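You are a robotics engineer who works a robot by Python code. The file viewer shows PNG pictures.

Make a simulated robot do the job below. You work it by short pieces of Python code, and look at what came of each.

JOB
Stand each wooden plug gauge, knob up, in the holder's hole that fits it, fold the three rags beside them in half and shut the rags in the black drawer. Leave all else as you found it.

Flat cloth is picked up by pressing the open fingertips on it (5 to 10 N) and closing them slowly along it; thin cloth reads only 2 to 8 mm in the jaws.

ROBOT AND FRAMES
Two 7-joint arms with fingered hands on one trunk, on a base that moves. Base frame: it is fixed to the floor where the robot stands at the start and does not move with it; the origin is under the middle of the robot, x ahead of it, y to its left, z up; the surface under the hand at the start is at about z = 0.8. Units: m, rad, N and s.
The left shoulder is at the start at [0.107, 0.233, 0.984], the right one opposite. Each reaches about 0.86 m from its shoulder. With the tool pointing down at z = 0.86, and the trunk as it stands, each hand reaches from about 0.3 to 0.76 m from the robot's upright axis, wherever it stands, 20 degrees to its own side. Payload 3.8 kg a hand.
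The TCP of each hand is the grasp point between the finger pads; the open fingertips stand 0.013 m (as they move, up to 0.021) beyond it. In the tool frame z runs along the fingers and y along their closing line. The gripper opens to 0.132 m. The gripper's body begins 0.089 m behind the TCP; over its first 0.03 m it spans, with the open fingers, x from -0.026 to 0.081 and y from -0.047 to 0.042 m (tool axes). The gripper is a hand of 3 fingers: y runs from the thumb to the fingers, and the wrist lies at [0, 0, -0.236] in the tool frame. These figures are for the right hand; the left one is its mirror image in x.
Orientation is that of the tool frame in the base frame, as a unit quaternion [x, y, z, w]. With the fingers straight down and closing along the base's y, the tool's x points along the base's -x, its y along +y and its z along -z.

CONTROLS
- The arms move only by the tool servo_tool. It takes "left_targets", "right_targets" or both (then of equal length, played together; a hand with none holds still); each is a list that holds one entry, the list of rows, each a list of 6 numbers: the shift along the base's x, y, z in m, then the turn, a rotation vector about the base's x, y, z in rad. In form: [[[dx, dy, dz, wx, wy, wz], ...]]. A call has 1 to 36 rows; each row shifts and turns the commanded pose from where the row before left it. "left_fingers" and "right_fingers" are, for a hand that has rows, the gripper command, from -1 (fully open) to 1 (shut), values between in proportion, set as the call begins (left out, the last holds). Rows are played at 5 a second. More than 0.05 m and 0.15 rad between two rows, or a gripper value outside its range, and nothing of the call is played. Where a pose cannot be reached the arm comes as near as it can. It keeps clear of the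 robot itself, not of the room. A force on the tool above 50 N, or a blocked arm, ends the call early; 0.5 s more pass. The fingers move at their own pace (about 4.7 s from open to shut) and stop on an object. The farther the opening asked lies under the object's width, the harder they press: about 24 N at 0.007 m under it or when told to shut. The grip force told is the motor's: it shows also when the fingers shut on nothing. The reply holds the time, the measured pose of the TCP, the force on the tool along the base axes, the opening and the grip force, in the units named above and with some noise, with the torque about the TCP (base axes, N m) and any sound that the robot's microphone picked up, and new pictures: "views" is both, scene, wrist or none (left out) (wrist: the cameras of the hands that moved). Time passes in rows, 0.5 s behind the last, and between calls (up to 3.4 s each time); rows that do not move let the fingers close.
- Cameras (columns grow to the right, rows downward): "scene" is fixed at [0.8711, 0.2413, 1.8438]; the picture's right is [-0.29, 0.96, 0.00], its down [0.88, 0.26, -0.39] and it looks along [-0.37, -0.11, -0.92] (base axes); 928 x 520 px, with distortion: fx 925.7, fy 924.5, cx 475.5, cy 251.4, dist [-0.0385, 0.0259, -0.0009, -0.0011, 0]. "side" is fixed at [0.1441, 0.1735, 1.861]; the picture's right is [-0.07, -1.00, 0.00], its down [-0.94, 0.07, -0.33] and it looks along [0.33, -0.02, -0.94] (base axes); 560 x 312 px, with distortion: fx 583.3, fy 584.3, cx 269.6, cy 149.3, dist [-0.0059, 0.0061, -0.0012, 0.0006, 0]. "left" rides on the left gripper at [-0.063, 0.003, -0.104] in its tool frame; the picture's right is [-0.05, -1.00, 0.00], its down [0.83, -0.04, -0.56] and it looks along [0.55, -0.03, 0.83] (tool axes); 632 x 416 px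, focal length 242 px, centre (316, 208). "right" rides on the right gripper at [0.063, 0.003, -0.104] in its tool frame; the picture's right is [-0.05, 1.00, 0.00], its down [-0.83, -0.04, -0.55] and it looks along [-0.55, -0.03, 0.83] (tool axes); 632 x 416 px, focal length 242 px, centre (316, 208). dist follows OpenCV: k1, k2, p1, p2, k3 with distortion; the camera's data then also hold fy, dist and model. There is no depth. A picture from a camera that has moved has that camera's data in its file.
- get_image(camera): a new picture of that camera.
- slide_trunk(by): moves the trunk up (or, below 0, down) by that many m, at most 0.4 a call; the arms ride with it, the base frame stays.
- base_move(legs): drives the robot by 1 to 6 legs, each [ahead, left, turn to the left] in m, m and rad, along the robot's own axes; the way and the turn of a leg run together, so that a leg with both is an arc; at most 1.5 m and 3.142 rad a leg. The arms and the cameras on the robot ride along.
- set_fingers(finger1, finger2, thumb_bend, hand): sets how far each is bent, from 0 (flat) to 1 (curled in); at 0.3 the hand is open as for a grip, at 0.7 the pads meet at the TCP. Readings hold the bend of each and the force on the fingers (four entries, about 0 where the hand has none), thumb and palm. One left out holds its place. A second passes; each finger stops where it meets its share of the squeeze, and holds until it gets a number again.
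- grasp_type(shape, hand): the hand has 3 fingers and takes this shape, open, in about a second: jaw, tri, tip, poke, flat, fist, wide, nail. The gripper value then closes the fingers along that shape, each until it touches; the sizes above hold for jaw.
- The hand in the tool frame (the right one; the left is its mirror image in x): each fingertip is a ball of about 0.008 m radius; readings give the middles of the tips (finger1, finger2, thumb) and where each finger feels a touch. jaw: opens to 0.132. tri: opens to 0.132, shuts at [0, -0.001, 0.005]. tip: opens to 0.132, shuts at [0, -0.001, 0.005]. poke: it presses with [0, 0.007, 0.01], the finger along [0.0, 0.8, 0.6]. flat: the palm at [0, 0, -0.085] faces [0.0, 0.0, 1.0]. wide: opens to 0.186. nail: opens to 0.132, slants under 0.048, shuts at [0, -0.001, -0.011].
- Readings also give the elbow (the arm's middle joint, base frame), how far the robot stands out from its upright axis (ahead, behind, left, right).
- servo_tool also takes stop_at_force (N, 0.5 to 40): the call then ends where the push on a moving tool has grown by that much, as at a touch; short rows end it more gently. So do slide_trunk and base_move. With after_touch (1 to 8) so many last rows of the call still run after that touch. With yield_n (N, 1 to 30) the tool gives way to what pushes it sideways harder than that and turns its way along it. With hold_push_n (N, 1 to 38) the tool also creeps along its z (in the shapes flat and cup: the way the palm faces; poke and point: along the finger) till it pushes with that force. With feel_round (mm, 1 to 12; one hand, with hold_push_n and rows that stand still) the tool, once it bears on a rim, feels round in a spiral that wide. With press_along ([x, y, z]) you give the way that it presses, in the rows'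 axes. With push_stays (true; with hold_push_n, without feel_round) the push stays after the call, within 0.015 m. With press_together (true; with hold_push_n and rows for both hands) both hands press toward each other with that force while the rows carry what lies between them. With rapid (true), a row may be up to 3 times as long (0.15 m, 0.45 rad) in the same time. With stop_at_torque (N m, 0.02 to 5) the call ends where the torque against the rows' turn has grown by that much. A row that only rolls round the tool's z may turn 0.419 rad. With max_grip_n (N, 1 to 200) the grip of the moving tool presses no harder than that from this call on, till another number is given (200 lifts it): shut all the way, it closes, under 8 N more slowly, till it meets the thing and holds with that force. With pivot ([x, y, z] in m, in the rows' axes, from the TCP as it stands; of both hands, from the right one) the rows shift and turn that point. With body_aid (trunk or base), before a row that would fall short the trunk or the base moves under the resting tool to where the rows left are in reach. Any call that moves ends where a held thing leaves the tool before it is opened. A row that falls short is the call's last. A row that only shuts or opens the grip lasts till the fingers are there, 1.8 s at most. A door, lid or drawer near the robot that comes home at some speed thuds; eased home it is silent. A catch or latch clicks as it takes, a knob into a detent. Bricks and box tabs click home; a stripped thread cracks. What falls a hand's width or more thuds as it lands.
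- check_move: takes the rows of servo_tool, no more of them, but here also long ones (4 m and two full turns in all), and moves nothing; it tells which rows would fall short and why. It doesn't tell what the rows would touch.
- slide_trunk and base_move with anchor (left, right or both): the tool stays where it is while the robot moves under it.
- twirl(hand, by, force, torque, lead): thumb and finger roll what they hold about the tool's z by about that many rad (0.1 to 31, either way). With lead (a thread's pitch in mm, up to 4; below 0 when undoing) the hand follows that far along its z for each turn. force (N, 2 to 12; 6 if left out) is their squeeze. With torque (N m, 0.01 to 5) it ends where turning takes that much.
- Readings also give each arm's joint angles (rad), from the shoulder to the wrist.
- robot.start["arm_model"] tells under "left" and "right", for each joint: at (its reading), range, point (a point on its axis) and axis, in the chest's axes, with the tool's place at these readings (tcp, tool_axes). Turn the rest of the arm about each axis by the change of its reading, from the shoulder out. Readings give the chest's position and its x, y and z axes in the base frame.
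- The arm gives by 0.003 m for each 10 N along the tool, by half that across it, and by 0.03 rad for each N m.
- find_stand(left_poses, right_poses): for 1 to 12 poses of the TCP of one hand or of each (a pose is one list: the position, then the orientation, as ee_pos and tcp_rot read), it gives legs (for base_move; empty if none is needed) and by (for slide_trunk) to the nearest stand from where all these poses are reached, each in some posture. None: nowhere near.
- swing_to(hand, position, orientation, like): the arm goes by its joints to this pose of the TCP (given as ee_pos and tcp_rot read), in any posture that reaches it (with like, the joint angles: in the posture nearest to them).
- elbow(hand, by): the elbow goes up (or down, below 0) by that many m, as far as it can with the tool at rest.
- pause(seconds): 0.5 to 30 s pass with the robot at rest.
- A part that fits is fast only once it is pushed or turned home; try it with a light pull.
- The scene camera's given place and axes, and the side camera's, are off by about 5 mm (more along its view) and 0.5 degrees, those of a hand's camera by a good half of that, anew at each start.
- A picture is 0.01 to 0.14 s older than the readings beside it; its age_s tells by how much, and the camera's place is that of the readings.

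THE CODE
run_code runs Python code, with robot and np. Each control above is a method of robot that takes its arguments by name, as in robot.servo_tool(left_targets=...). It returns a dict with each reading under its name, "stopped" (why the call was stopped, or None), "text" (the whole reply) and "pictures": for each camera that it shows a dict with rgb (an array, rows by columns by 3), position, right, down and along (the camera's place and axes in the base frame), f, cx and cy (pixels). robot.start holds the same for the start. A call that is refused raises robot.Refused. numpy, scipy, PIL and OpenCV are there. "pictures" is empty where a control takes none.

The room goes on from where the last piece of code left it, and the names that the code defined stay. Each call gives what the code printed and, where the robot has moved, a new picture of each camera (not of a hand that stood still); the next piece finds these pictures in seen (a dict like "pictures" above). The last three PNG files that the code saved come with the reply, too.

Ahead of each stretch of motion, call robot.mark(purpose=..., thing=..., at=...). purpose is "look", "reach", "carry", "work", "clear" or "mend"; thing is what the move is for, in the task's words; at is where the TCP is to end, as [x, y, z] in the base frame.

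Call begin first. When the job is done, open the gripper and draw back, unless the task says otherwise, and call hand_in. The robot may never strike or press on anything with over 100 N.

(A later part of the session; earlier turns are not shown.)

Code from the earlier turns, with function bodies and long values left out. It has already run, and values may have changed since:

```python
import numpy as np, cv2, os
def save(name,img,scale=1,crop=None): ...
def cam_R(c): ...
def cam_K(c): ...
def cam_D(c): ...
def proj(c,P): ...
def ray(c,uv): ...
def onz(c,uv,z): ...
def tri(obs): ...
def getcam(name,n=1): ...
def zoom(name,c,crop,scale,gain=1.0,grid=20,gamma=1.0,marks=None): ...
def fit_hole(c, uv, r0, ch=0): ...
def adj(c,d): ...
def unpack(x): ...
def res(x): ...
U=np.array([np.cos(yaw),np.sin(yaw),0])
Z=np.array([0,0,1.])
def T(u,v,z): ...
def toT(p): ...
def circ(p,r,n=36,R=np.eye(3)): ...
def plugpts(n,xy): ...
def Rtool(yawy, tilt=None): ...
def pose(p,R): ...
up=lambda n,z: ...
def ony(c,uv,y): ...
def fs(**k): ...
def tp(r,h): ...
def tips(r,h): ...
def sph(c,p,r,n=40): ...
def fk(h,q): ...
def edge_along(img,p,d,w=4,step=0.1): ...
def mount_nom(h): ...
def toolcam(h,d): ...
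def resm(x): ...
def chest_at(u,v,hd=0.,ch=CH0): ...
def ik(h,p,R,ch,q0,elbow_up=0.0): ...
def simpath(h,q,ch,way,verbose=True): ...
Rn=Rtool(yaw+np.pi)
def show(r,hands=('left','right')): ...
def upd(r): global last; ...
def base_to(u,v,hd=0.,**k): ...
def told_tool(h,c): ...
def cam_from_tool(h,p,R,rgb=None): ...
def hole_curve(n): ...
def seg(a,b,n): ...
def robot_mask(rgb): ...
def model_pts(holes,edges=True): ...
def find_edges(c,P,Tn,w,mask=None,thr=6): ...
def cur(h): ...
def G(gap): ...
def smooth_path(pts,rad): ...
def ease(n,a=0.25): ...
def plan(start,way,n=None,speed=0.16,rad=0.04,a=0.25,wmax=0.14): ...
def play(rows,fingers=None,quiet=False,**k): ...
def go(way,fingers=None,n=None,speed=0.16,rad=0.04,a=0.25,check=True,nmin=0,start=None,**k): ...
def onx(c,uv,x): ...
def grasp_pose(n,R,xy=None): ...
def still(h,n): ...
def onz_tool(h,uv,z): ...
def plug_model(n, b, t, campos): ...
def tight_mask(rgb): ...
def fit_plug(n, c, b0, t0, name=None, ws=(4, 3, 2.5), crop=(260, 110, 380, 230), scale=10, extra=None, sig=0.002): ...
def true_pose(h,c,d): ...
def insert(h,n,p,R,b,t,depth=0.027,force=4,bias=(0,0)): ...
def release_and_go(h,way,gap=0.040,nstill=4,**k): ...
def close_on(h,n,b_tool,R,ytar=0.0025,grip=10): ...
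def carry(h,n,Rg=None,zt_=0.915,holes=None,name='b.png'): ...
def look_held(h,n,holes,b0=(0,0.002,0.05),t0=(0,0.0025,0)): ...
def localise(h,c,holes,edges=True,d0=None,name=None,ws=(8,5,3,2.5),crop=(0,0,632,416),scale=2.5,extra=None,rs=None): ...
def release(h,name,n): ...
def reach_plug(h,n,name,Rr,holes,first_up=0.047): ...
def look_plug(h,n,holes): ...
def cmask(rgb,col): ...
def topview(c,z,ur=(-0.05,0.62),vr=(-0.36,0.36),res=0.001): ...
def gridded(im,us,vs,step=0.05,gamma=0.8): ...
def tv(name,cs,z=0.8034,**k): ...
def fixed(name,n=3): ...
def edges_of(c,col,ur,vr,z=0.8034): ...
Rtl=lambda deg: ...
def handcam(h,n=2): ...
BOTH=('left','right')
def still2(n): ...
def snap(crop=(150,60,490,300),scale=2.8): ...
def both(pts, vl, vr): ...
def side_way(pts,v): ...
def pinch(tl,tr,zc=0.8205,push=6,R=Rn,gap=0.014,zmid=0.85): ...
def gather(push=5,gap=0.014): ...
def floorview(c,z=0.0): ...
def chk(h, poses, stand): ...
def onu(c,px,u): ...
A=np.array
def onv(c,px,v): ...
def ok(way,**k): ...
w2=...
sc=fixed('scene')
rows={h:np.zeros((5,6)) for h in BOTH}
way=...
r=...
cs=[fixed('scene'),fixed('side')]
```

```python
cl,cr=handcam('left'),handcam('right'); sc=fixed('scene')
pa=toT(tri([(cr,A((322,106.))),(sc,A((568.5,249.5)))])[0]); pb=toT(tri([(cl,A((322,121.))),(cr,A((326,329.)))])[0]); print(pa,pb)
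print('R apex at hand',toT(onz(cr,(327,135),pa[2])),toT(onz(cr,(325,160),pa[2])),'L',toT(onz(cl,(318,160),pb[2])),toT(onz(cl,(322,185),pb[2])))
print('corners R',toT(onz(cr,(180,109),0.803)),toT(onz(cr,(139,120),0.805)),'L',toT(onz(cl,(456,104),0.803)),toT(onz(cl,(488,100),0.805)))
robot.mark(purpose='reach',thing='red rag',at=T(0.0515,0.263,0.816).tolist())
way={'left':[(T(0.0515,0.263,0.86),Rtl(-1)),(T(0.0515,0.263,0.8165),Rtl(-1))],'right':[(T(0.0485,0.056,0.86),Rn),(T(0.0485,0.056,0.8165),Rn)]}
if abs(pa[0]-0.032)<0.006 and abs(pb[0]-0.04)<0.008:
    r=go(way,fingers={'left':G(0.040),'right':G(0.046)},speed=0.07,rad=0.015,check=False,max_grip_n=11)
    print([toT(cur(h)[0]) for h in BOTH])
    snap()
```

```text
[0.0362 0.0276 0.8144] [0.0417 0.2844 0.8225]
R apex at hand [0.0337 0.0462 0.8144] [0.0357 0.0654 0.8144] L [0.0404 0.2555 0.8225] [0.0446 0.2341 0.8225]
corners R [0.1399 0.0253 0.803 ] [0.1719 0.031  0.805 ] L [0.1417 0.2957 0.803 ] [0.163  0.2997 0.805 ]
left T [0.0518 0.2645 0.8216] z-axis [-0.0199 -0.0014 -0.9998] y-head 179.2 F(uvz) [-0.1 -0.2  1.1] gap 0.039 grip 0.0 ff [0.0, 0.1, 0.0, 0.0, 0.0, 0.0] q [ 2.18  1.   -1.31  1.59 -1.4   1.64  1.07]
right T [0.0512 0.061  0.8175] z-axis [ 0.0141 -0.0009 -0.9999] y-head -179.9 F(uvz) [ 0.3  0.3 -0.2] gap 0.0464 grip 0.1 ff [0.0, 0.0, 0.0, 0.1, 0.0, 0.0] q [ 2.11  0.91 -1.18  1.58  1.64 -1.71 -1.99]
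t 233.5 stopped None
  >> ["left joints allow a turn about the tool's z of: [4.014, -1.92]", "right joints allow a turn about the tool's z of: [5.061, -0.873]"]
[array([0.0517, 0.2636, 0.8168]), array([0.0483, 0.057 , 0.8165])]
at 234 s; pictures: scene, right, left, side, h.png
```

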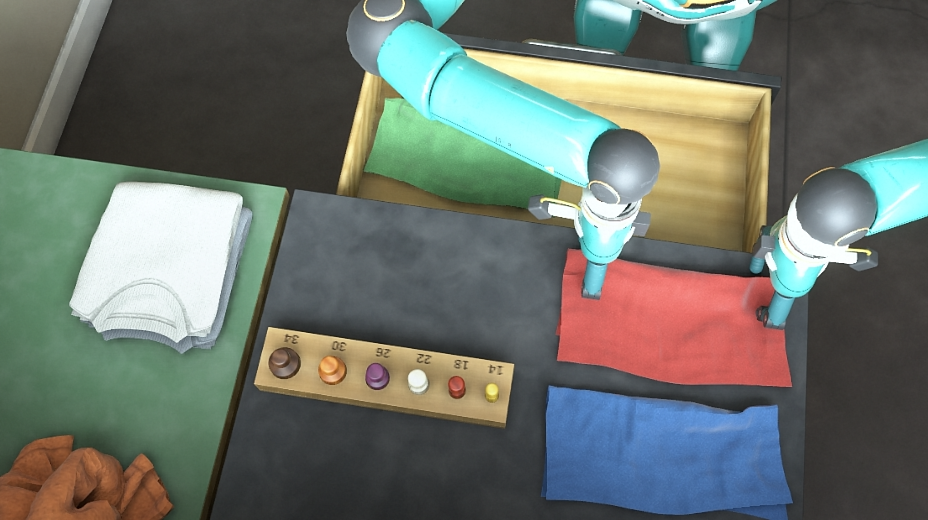

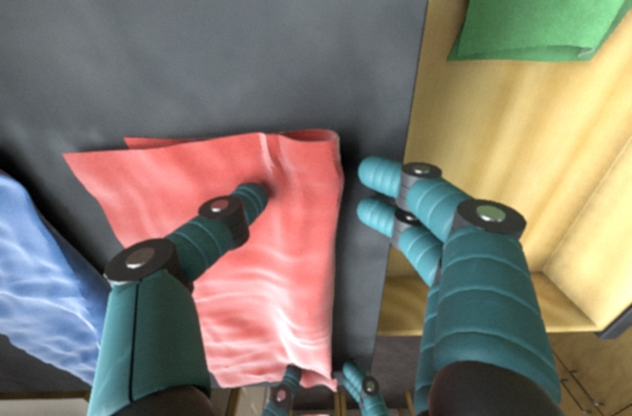

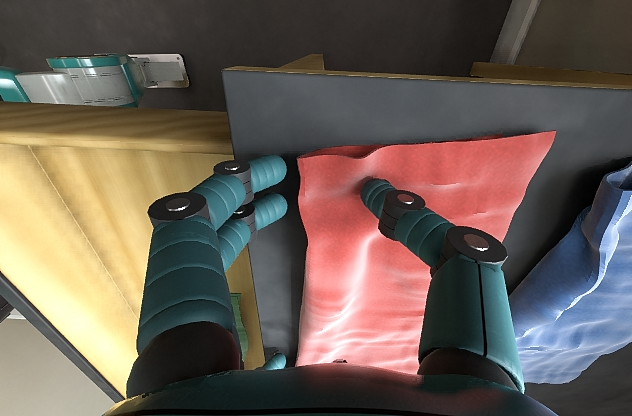

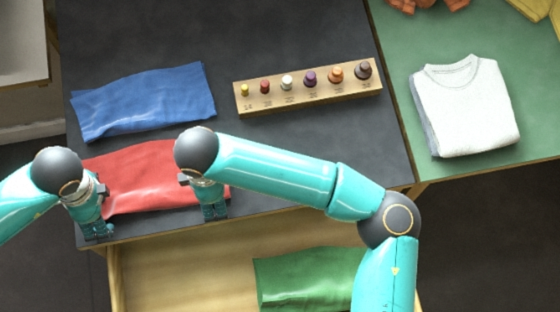

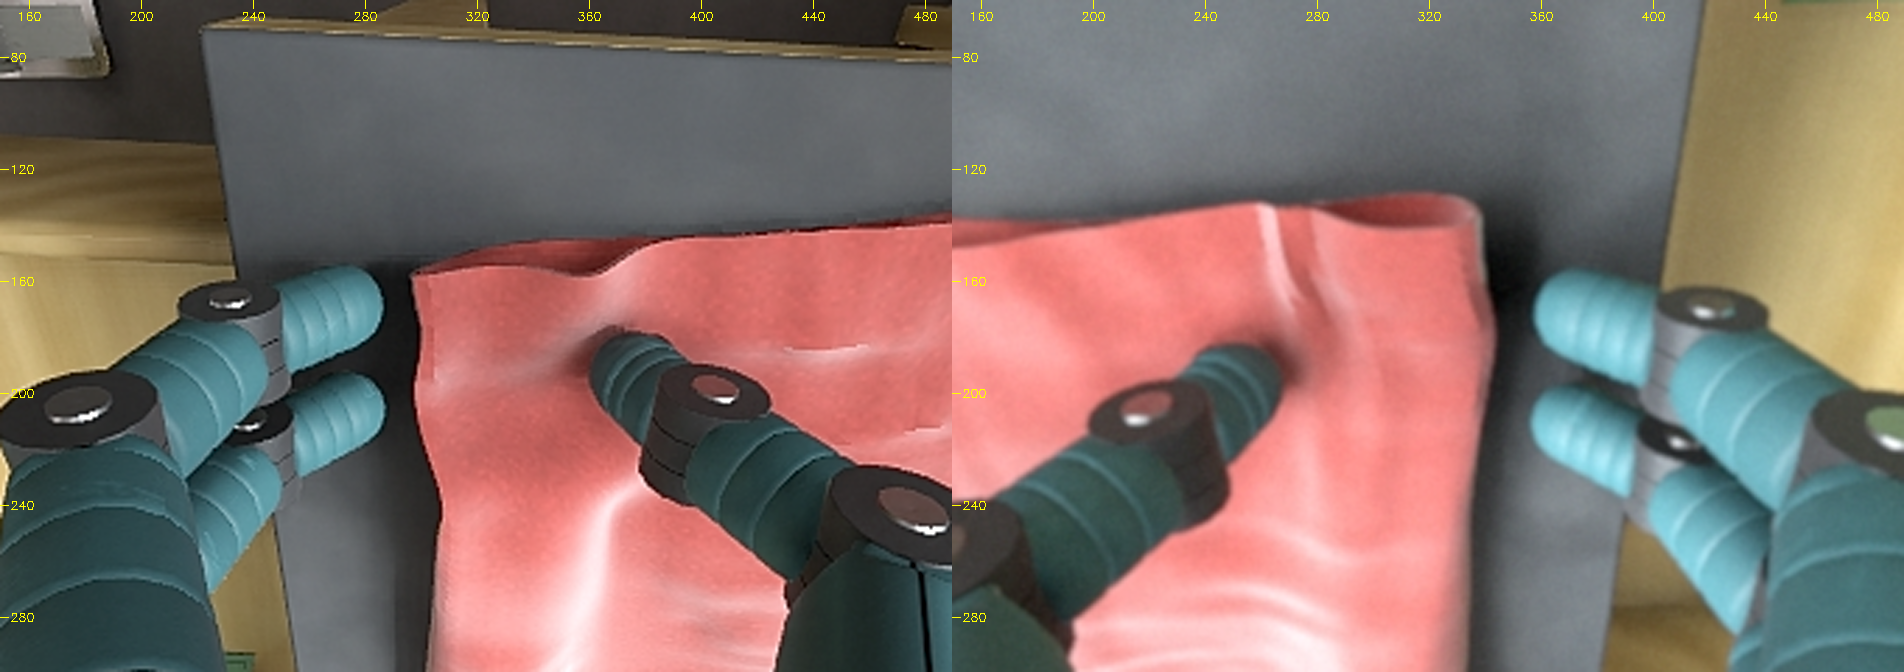

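```python
rows=still2(8); rows['right'][:3,2]=-0.0002
r=play(rows,{h:1.0 for h in BOTH},max_grip_n=11)
print(r['left_fingertips'],r['right_fingertips'])
snap()
```

```text
left T [0.0511 0.264  0.8223] z-axis [-0.0199 -0.0014 -0.9998] y-head 179.1 F(uvz) [-0.9 -0.6  2.4] gap 0.0 grip 10.9 ff [0.0, 0.1, 0.0, 0.0, 0.0, 0.0] q [ 2.18  1.   -1.31  1.59 -1.39  1.64  1.07]
right T [0.0508 0.0612 0.8179] z-axis [ 0.0141 -0.0009 -0.9999] y-head -179.9 F(uvz) [0.3 1.1 1.3] gap 0.0 grip 10.7 ff [0.1, 0.0, 0.0, 0.0, 0.1, 0.0] q [ 2.11  0.91 -1.18  1.58  1.64 -1.71 -1.99]
t 237.9 stopped None
  >> ["left joints allow a turn about the tool's z of: [4.014, -1.92]", "right joints allow a turn about the tool's z of: [5.061, -0.873]"]
[[-0.0127, 0.0072, 0.007], [0.0122, 0.0067, 0.0063], [-0.0001, -0.0071, 0.0055]] [[0.0122, 0.0062, 0.0058], [-0.0119, 0.0057, 0.0066], [0.0, -0.0071, 0.0053]]
at 238 s; pictures: scene, right, left, side, h.png
```

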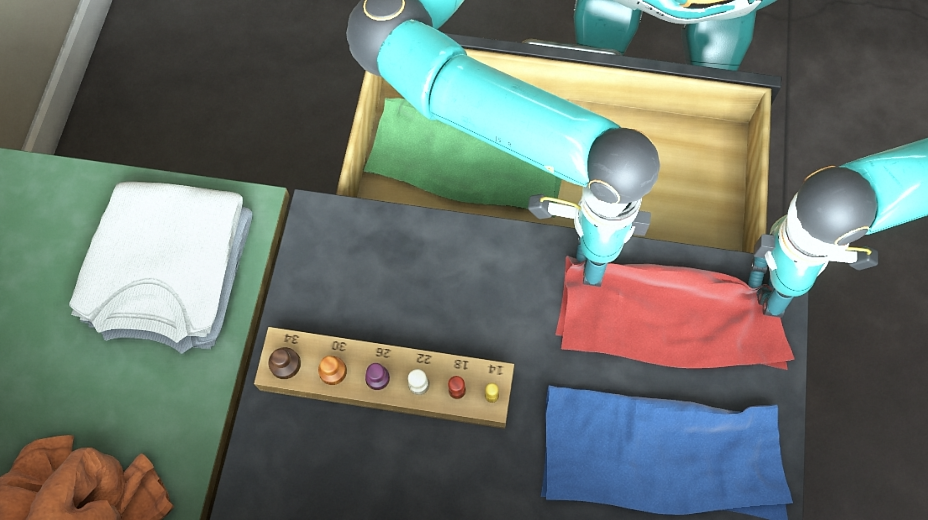

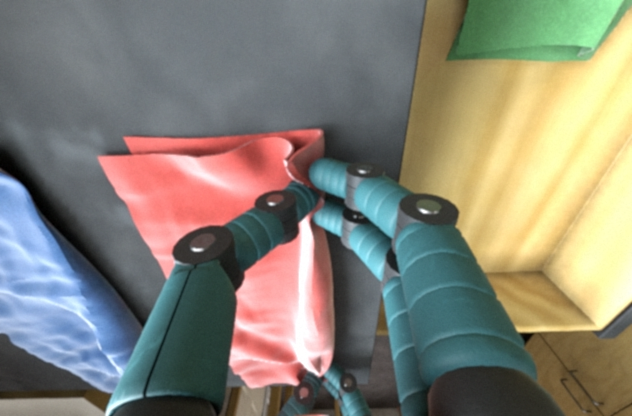

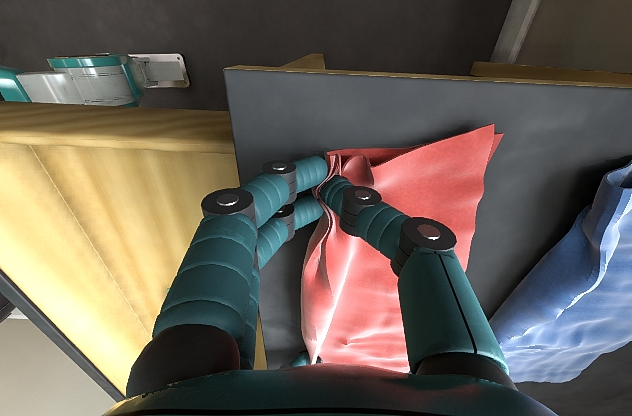

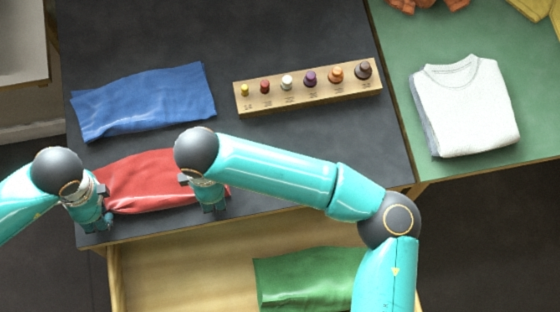

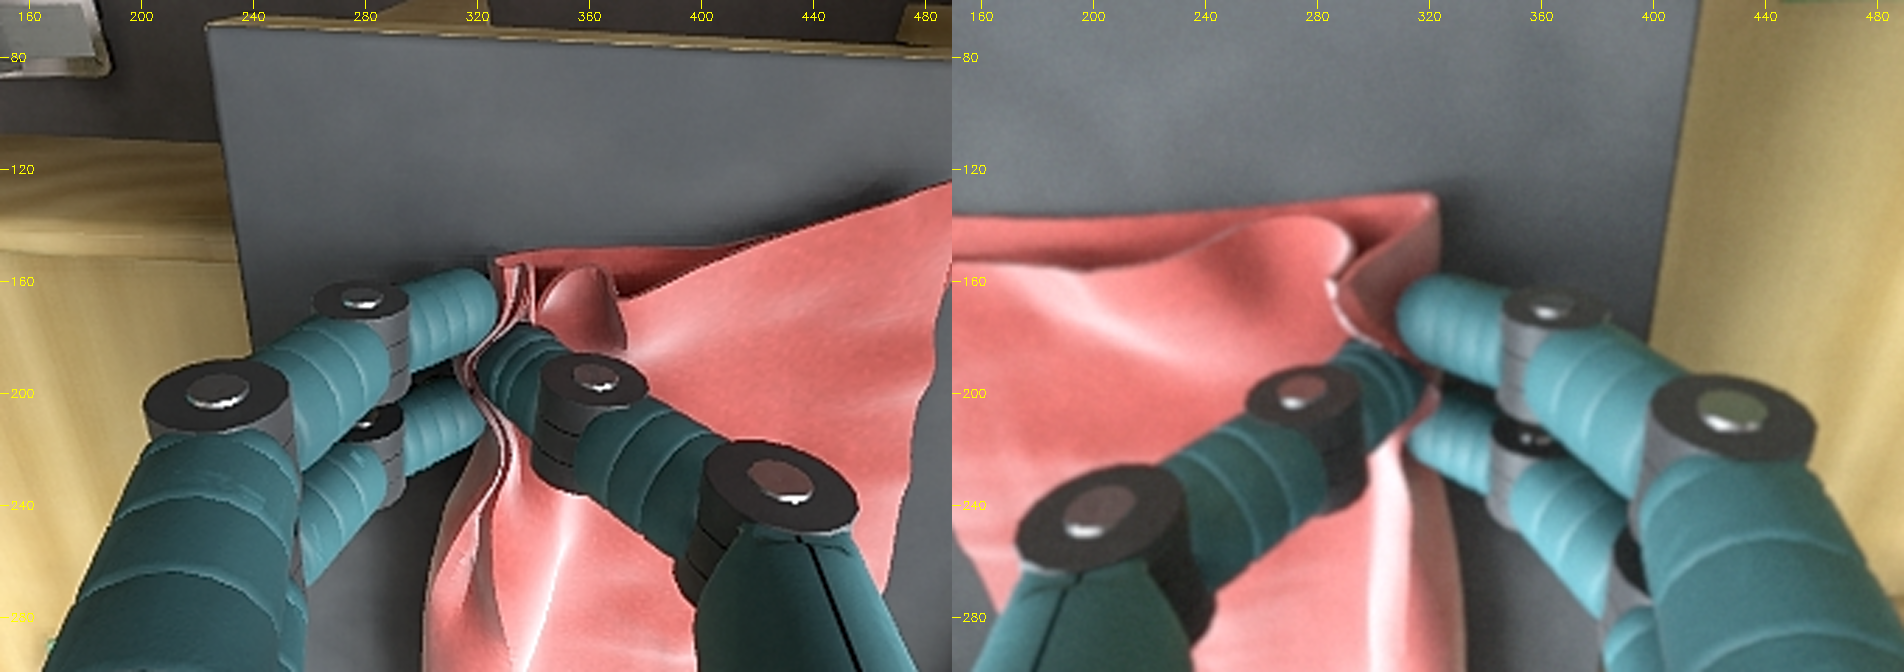

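```python
robot.mark(purpose='carry',thing='red rag',at=T(0.02,0.25,0.96).tolist())
way={'left':[(T(0.05,0.263,0.86),None),(T(0.042,0.261,0.925),None),(T(0.02,0.25,0.96),Rtl(3))],'right':[(T(0.048,0.057,0.86),None),(T(0.042,0.055,0.925),None),(T(0.02,0.044,0.96),Rtl(3))]}
r=go(way,speed=0.09,rad=0.025,check=True)
print(r['left_fingertips'],r['right_fingertips'])
snap((100,20,530,330),2.2)
sc=fixed('scene'); zoom('z.png',sc,(530,170,860,360),4.5,gamma=0.85,grid=20)
```

```text
check: every row is in reach
left fingertips at the last pose, as now bent (base frame): [[0.374, 0.454, 0.956], [0.377, 0.431, 0.957], [0.39, 0.444, 0.959]]
right fingertips at the last pose, as now bent (base frame): [[0.407, 0.23, 0.954], [0.405, 0.254, 0.953], [0.417, 0.243, 0.955]]
left T [0.0207 0.2511 0.9631] z-axis [ 0.0497  0.0008 -0.9988] y-head 179.5 F(uvz) [ 0.1 -0.5 -0.3] gap 0.0 grip 11.5 ff [0.0, 0.1, 0.0, 0.0, 0.0, 0.1] q [ 2.48  1.03 -1.3   1.58 -1.22  1.8   1.15]
right T [0.0233 0.0481 0.9599] z-axis [ 0.0598  0.0046 -0.9982] y-head 180.0 F(uvz) [ 0.   0.1 -0.2] gap 0.0 grip 11.3 ff [0.1, 0.1, 0.0, 0.0, 0.0, 0.0] q [ 2.45  1.01 -1.27  1.58  1.89 -1.8  -1.98]
t 240.6 stopped None
  >> ["left joints allow a turn about the tool's z of: [4.189, -1.92]", "right joints allow a turn about the tool's z of: [5.061, -1.047]"]
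[[-0.0121, 0.0053, 0.007], [0.0117, 0.0067, 0.0064], [-0.0003, -0.0057, 0.005]] [[0.0122, 0.0062, 0.0058], [-0.0119, 0.0057, 0.0066], [0.0, -0.0071, 0.0053]]
at 241 s; pictures: scene, right, left, side, h.png, z.png
```

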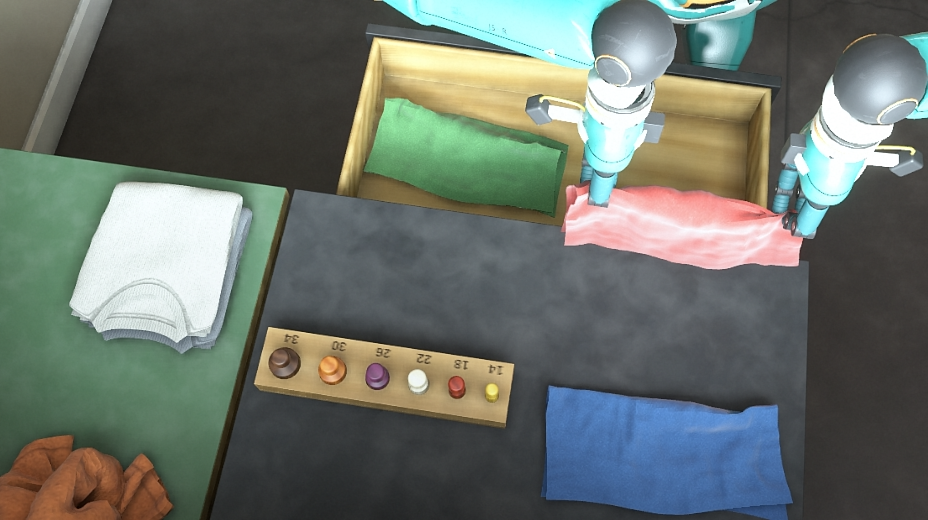

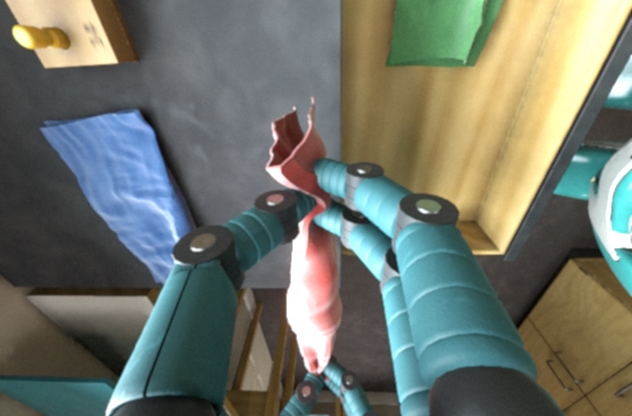

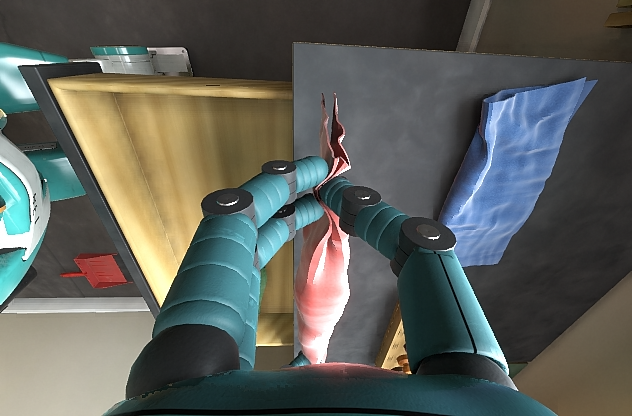

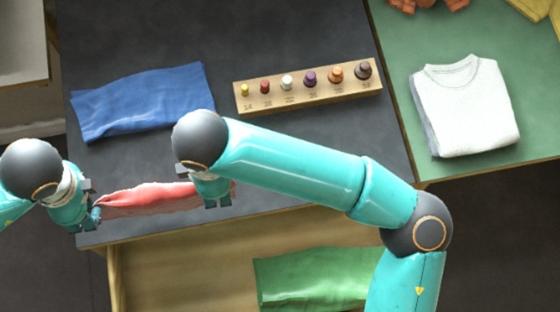

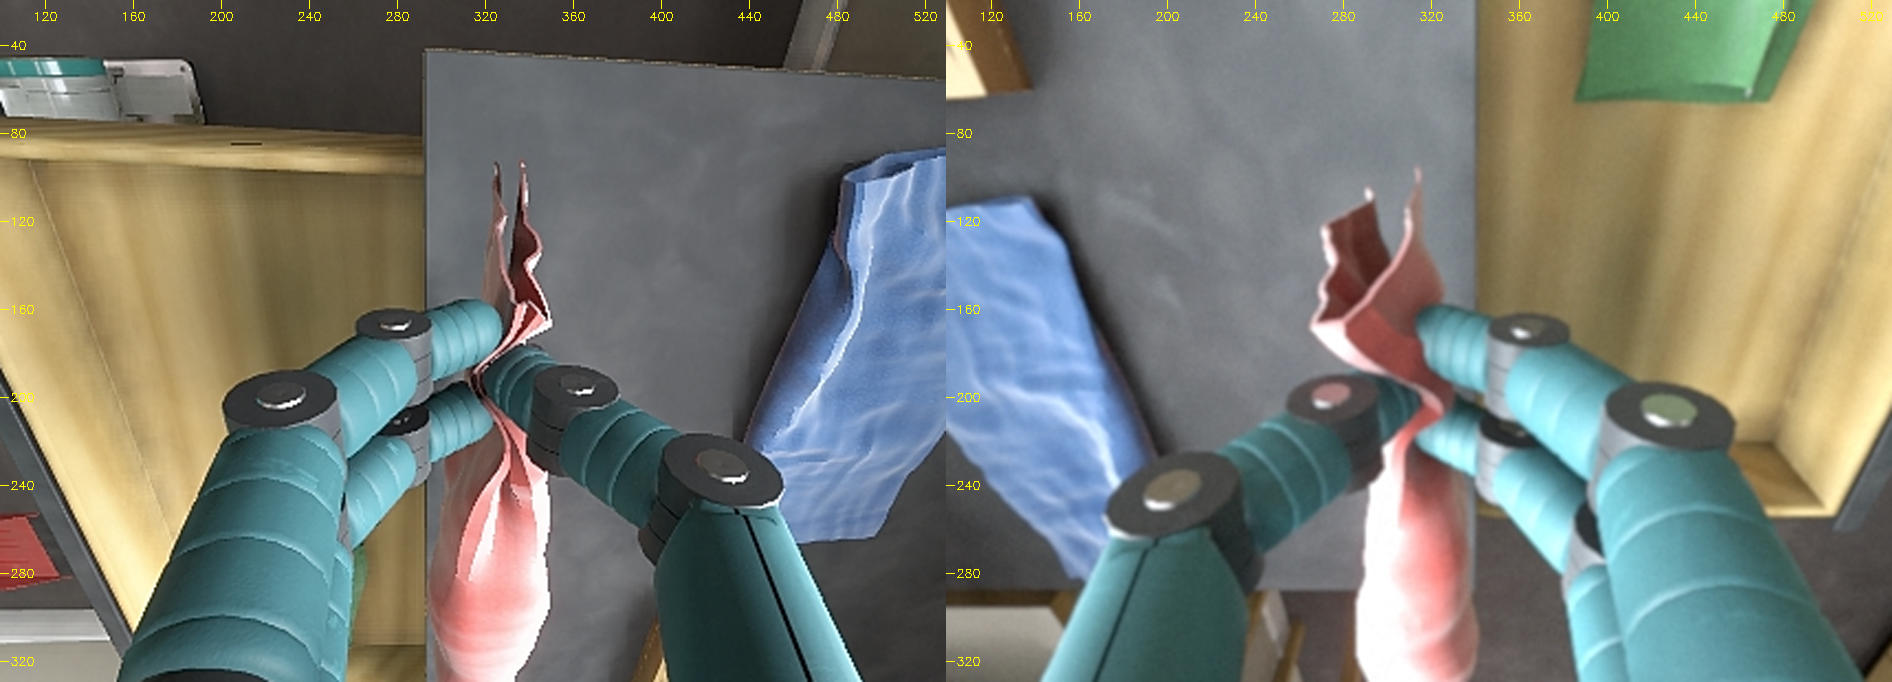

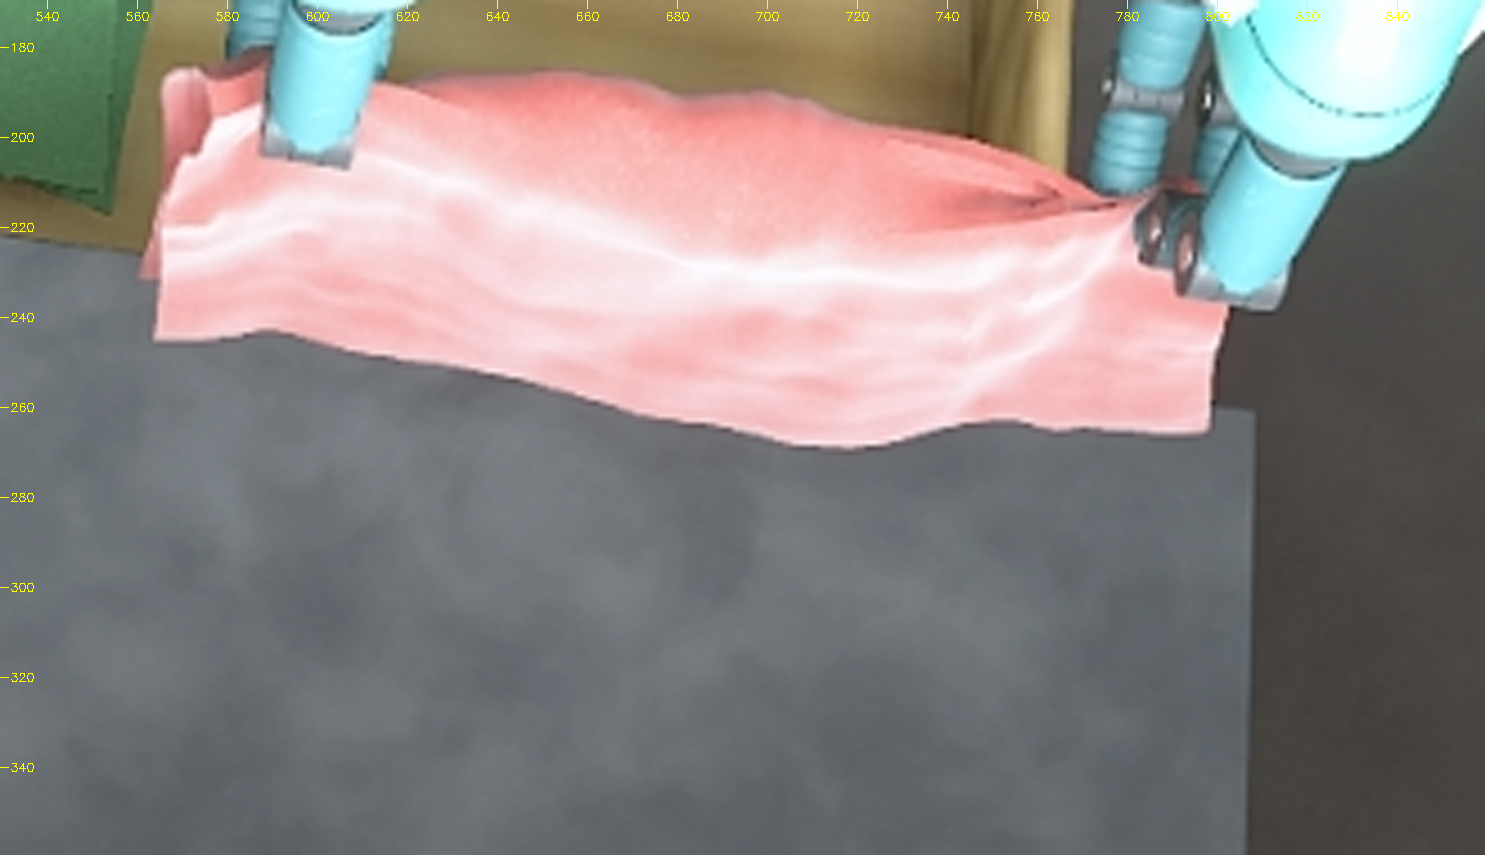

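```python
cl,cr=handcam('left'),handcam('right')
for nm,c,a,b in(('R far',cr,(563.5,245),(291,105)),('R near',cr,(560.3,231),(313.5,96)),('L far',cl,(798,265.5),(336.5,92))):
    p,e=tri([(sc,A(a)),(c,A(b))]); print(nm,toT(p),e)
for z in(0.87,0.86,0.85): q=onz(cl,(325,92.5),z); print('L near',toT(q),proj(sc,q))
print([toT(cur(h)[0]) for h in BOTH])
```

```text
R far [0.0442 0.0209 0.8451] [array([-0.2,  0. ]), array([0.1, 0.3])]
R near [0.0251 0.0153 0.8411] [array([-0.1,  0. ]), array([0. , 0.1])]
L far [0.0361 0.2878 0.8648] [array([-0.5, -0.4]), array([ 0.6, -0.8])]
L near [0.0263 0.2873 0.87  ] [[798.7023 255.4525]]
L near [0.0272 0.2859 0.86  ] [[794.6809 259.3098]]
L near [0.0281 0.2845 0.85  ] [[790.7255 263.1031]]
[array([0.0207, 0.2503, 0.9587]), array([0.0204, 0.044 , 0.9589])]
at 241 s; pictures: none, as the robot has not moved
```

```python
def wred(t):
    return {'right':[(T(-0.058,0.026,0.945),None),(T(-0.06,0.024,0.85),None),(T(-0.066,0.024,0.816),Rtl(3)),(T(-0.10,0.024,0.796),None),(T(-0.15,0.024,0.762),None),(T(-0.183,0.024,0.722),Rtl(t))],
            'left':[(T(-0.058,0.231,0.935),None),(T(-0.06,0.229,0.832),None),(T(-0.066,0.229,0.798),Rtl(3)),(T(-0.098,0.229,0.779),None),(T(-0.14,0.229,0.75),None),(T(-0.168,0.229,0.719),Rtl(t))]}
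for t in(8,4,0):
    s=ok(wred(t),speed=0.10,rad=0.02); print(t,s)
    if 'every row' in s: break
rows=go(wred(t),speed=0.10,rad=0.02,check='only')
for h in BOTH:
    P=cur(h)[0]+np.cumsum(rows[h][:,:3],0); print(h,np.round([toT(p)[[0,2]] for p in P],3).tolist())
```

```text
8 right hand would fall short: row 18, 19, 20, 21 (row 18: joint 4 at its end (1 is at the shoulder); short by 0.005 m and 0.0 rad; the last pose is in reach with the trunk moved by -0.1 m; with body_aid the robot looks for a place from which the rows are in rea
4 right hand would fall short: row 19, 20, 21 (row 19: joint 4 at its end (1 is at the shoulder); short by 0.005 m and 0.0 rad; the last pose is in reach with the trunk moved by -0.05 m; with body_aid the robot looks for a place from which the rows are in reach)
0 every row is in reach left 
check: every row is in reach
left fingertips at the last pose, as now bent (base frame): [[0.191, 0.409, 0.717], [0.194, 0.385, 0.718], [0.204, 0.399, 0.719]]
right fingertips at the last pose, as now bent (base frame): [[0.208, 0.183, 0.717], [0.206, 0.207, 0.716], [0.218, 0.197, 0.718]]
rows 22
left [[0.018, 0.958], [0.011, 0.956], [-0.001, 0.952], [-0.016, 0.948], [-0.033, 0.943], [-0.05, 0.935], [-0.058, 0.919], [-0.059, 0.899], [-0.059, 0.88], [-0.059, 0.861], [-0.06, 0.842], [-0.062, 0.823], [-0.066, 0.805], [-0.079, 0.791], [-0.095, 0.78], [-0.111, 0.77], [-0.127, 0.759], [-0.141, 0.748], [-0.152, 0.736], [-0.161, 0.727], [-0.166, 0.721], [-0.168, 0.719]]
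right [[0.018, 0.958], [0.01, 0.957], [-0.003, 0.955], [-0.018, 0.952], [-0.037, 0.949], [-0.053, 0.941], [-0.058, 0.922], [-0.059, 0.903], [-0.059, 0.883], [-0.06, 0.863], [-0.061, 0.844], [-0.066, 0.824], [-0.078, 0.809], [-0.095, 0.799], [-0.111, 0.788], [-0.127, 0.777], [-0.143, 0.766], [-0.157, 0.753], [-0.168, 0.74], [-0.176, 0.73], [-0.181, 0.724], [-0.183, 0.722]]
at 241 s; pictures: scene, side
```

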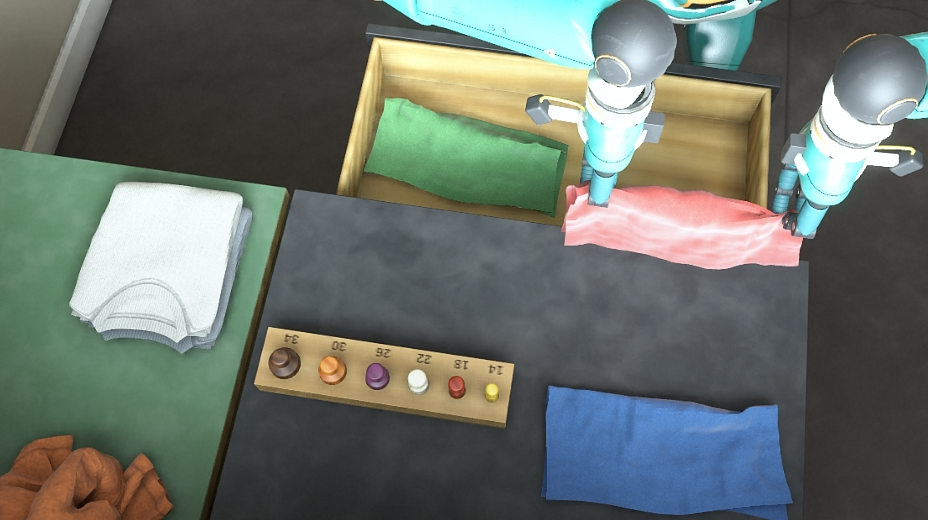

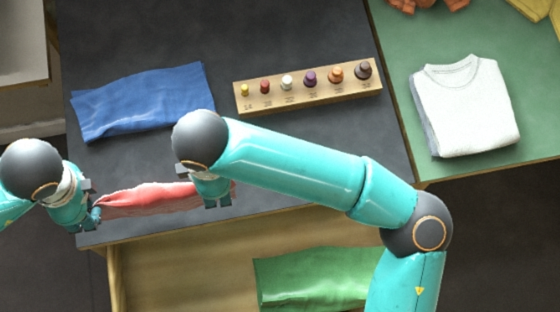

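```python
robot.mark(purpose='carry',thing='red rag',at=T(-0.168,0.227,0.719).tolist())
w={'right':[(T(-0.058,0.021,0.945),None),(T(-0.06,0.018,0.85),None),(T(-0.066,0.020,0.816),Rtl(3)),(T(-0.10,0.022,0.796),None),(T(-0.15,0.023,0.762),None),(T(-0.181,0.023,0.722),Rtl(0))],
   'left':[(T(-0.058,0.226,0.935),None),(T(-0.06,0.223,0.832),None),(T(-0.066,0.225,0.798),Rtl(3)),(T(-0.098,0.227,0.779),None),(T(-0.14,0.228,0.75),None),(T(-0.167,0.228,0.719),Rtl(3))]}
s=ok(w,speed=0.10,rad=0.02); print(s)
if 'every row' in s:
    r=go(w,speed=0.10,rad=0.02,check=False)
    print([toT(cur(h)[0]) for h in BOTH])
    snap((100,20,530,330),2.2)
    sc=fixed('scene'); zoom('z.png',sc,(490,60,820,270),4.5,gamma=1,grid=20)
```

```text
every row is in reach left 
right T [-0.1775  0.0265  0.7232] z-axis [ 0.0126 -0.0022 -0.9999] y-head -179.5 F(uvz) [-0.4 -0.1 -0.5] gap 0.0 grip 11.2 ff [0.0, 0.1, 0.0, 0.0, 0.0, 0.1] q [ 1.75  1.07 -1.09  2.51  1.48 -1.67 -1.33]
left T [-0.1677  0.2287  0.7243] z-axis [ 0.0551 -0.0025 -0.9985] y-head 179.3 F(uvz) [ 0.2 -0.3 -0.2] gap 0.0 grip 10.7 ff [0.1, 0.1, 0.0, 0.0, 0.0, 0.0] q [ 2.15  1.   -1.5   2.44 -1.65  1.4   1.92]
t 246.3 stopped None
  >> ["left joints allow a turn about the tool's z of: [4.887, -1.047]", "right joints allow a turn about the tool's z of: [4.363, -1.571]"]
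[array([-0.1676,  0.2281,  0.7195]), array([-0.1805,  0.0224,  0.7222])]
at 246 s; pictures: scene, right, left, side, h.png, z.png
```

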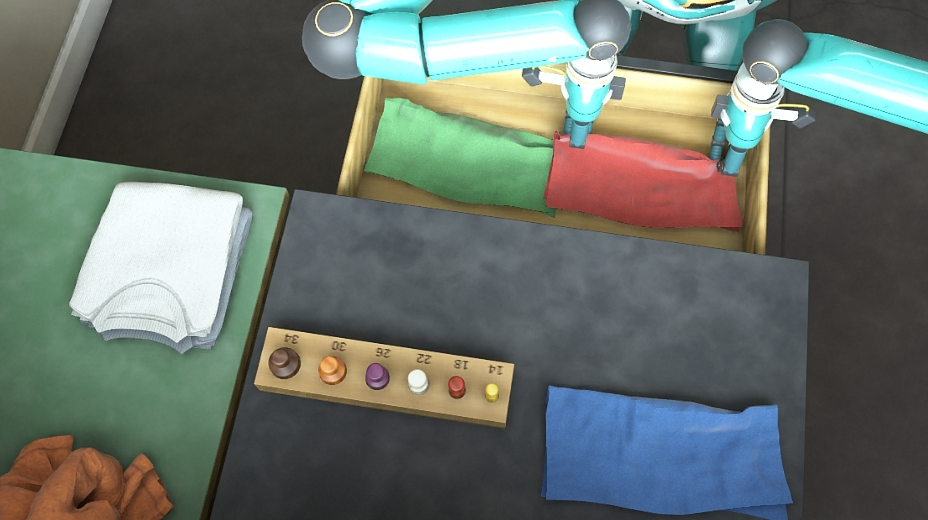

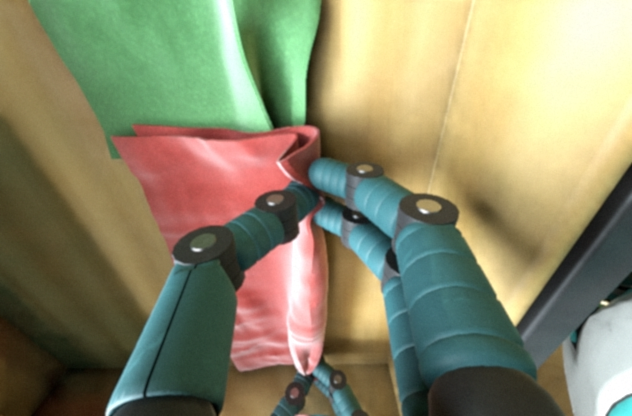

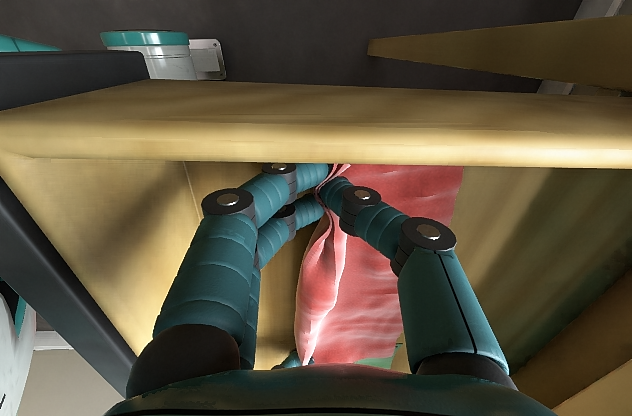

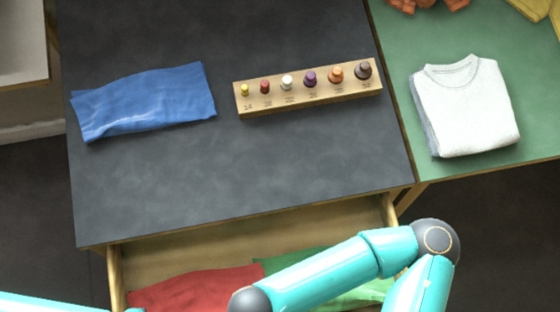

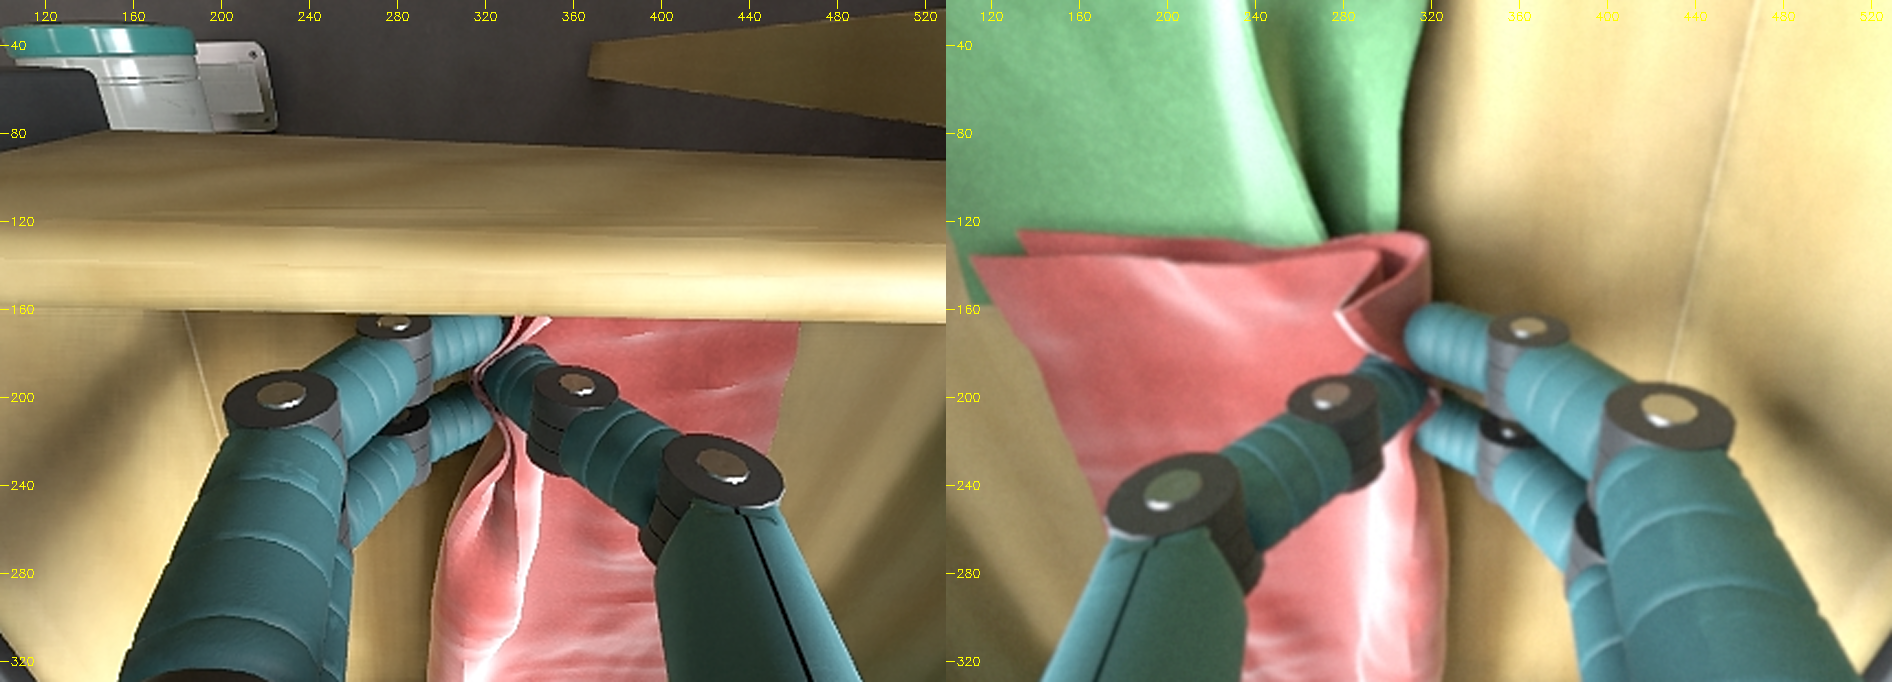

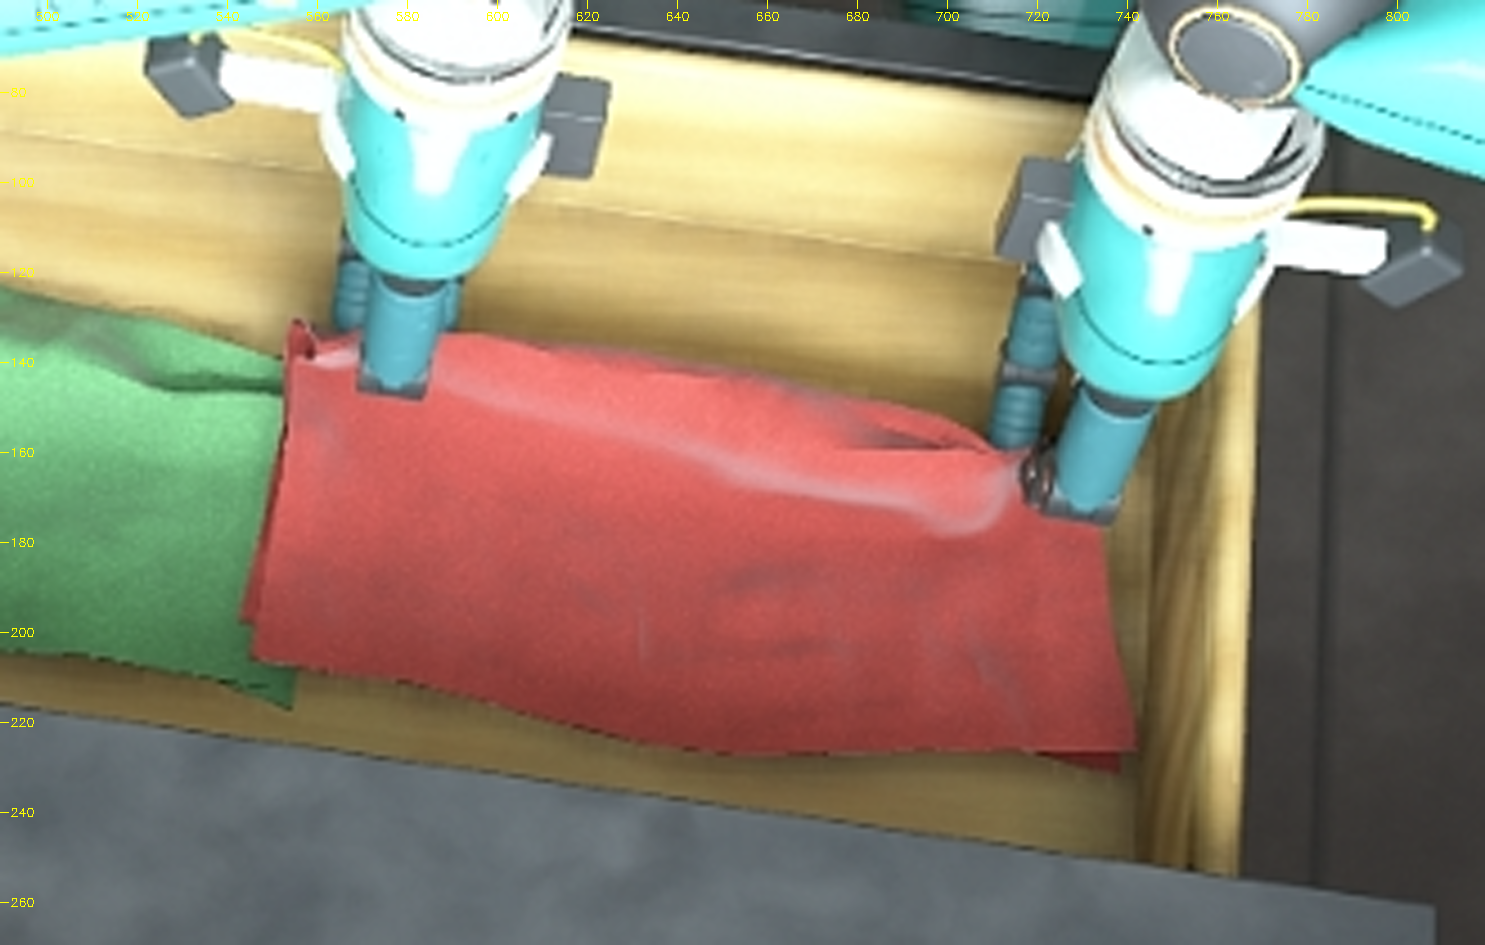

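```python
robot.mark(purpose='clear',thing='red rag',at=T(-0.17,0.228,0.80).tolist())
rows={h:np.zeros((4,6)) for h in BOTH}
rows['left'][1:,:3]=(-U*0.010+Z*0.006)/3; rows['right'][1:,:3]=(Z*0.006)/3
r=play(rows,{'left':G(0.030),'right':G(0.026)},quiet=True)
way={'left':[(T(-0.172,0.226,0.775),None),(T(-0.12,0.232,0.885),Rtl(2)),(T(0.205,0.264,0.885),Rtl(9))],'right':[(T(-0.175,0.025,0.775),None),(T(-0.12,0.028,0.885),Rtl(2)),(T(0.205,0.058,0.885),Rtl(9))]}
s=ok(way,speed=0.17,rad=0.05); print(s)
if 'every row' in s:
    robot.mark(purpose='reach',thing='blue rag',at=T(0.205,0.264,0.885).tolist())
    r=go(way,speed=0.17,rad=0.05,check=False)
snap((130,40,500,300),2.55)
cs=[fixed('scene'),fixed('side')]
tv('tv.png',cs,z=0.696,ur=(-0.3,0.05),vr=(-0.3,0.3),res=0.0007)
```

```text
>> ["left joints allow a turn about the tool's z of: [4.887, -1.047]", "right joints allow a turn about the tool's z of: [4.363, -1.571]"]
every row is in reach left 
left T [0.2051 0.2644 0.8902] z-axis [ 0.1594 -0.0041 -0.9872] y-head 179.4 F(uvz) [-0.1 -0.4 -0.4] gap 0.0301 grip 0.0 ff [0.1, 0.0, 0.0, 0.1, 0.0, 0.1] q [ 2.35  0.7  -1.37  0.79 -1.51  1.63  0.6 ]
right T [0.207  0.0619 0.8858] z-axis [ 0.1654  0.0024 -0.9862] y-head -179.8 F(uvz) [-0.1  0.  -0.8] gap 0.0269 grip 0.1 ff [0.0, 0.0, 0.0, 0.0, 0.0, 0.0] q [ 2.32  0.6  -1.23  0.7   1.5  -1.67 -2.53]
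t 252.2 stopped None
  >> ["left joints allow a turn about the tool's z of: [3.491, -2.443]", "right joints allow a turn about the tool's z of: [5.411, -0.349]"]
at 252 s; pictures: scene, right, left, side, h.png, tv.png
```

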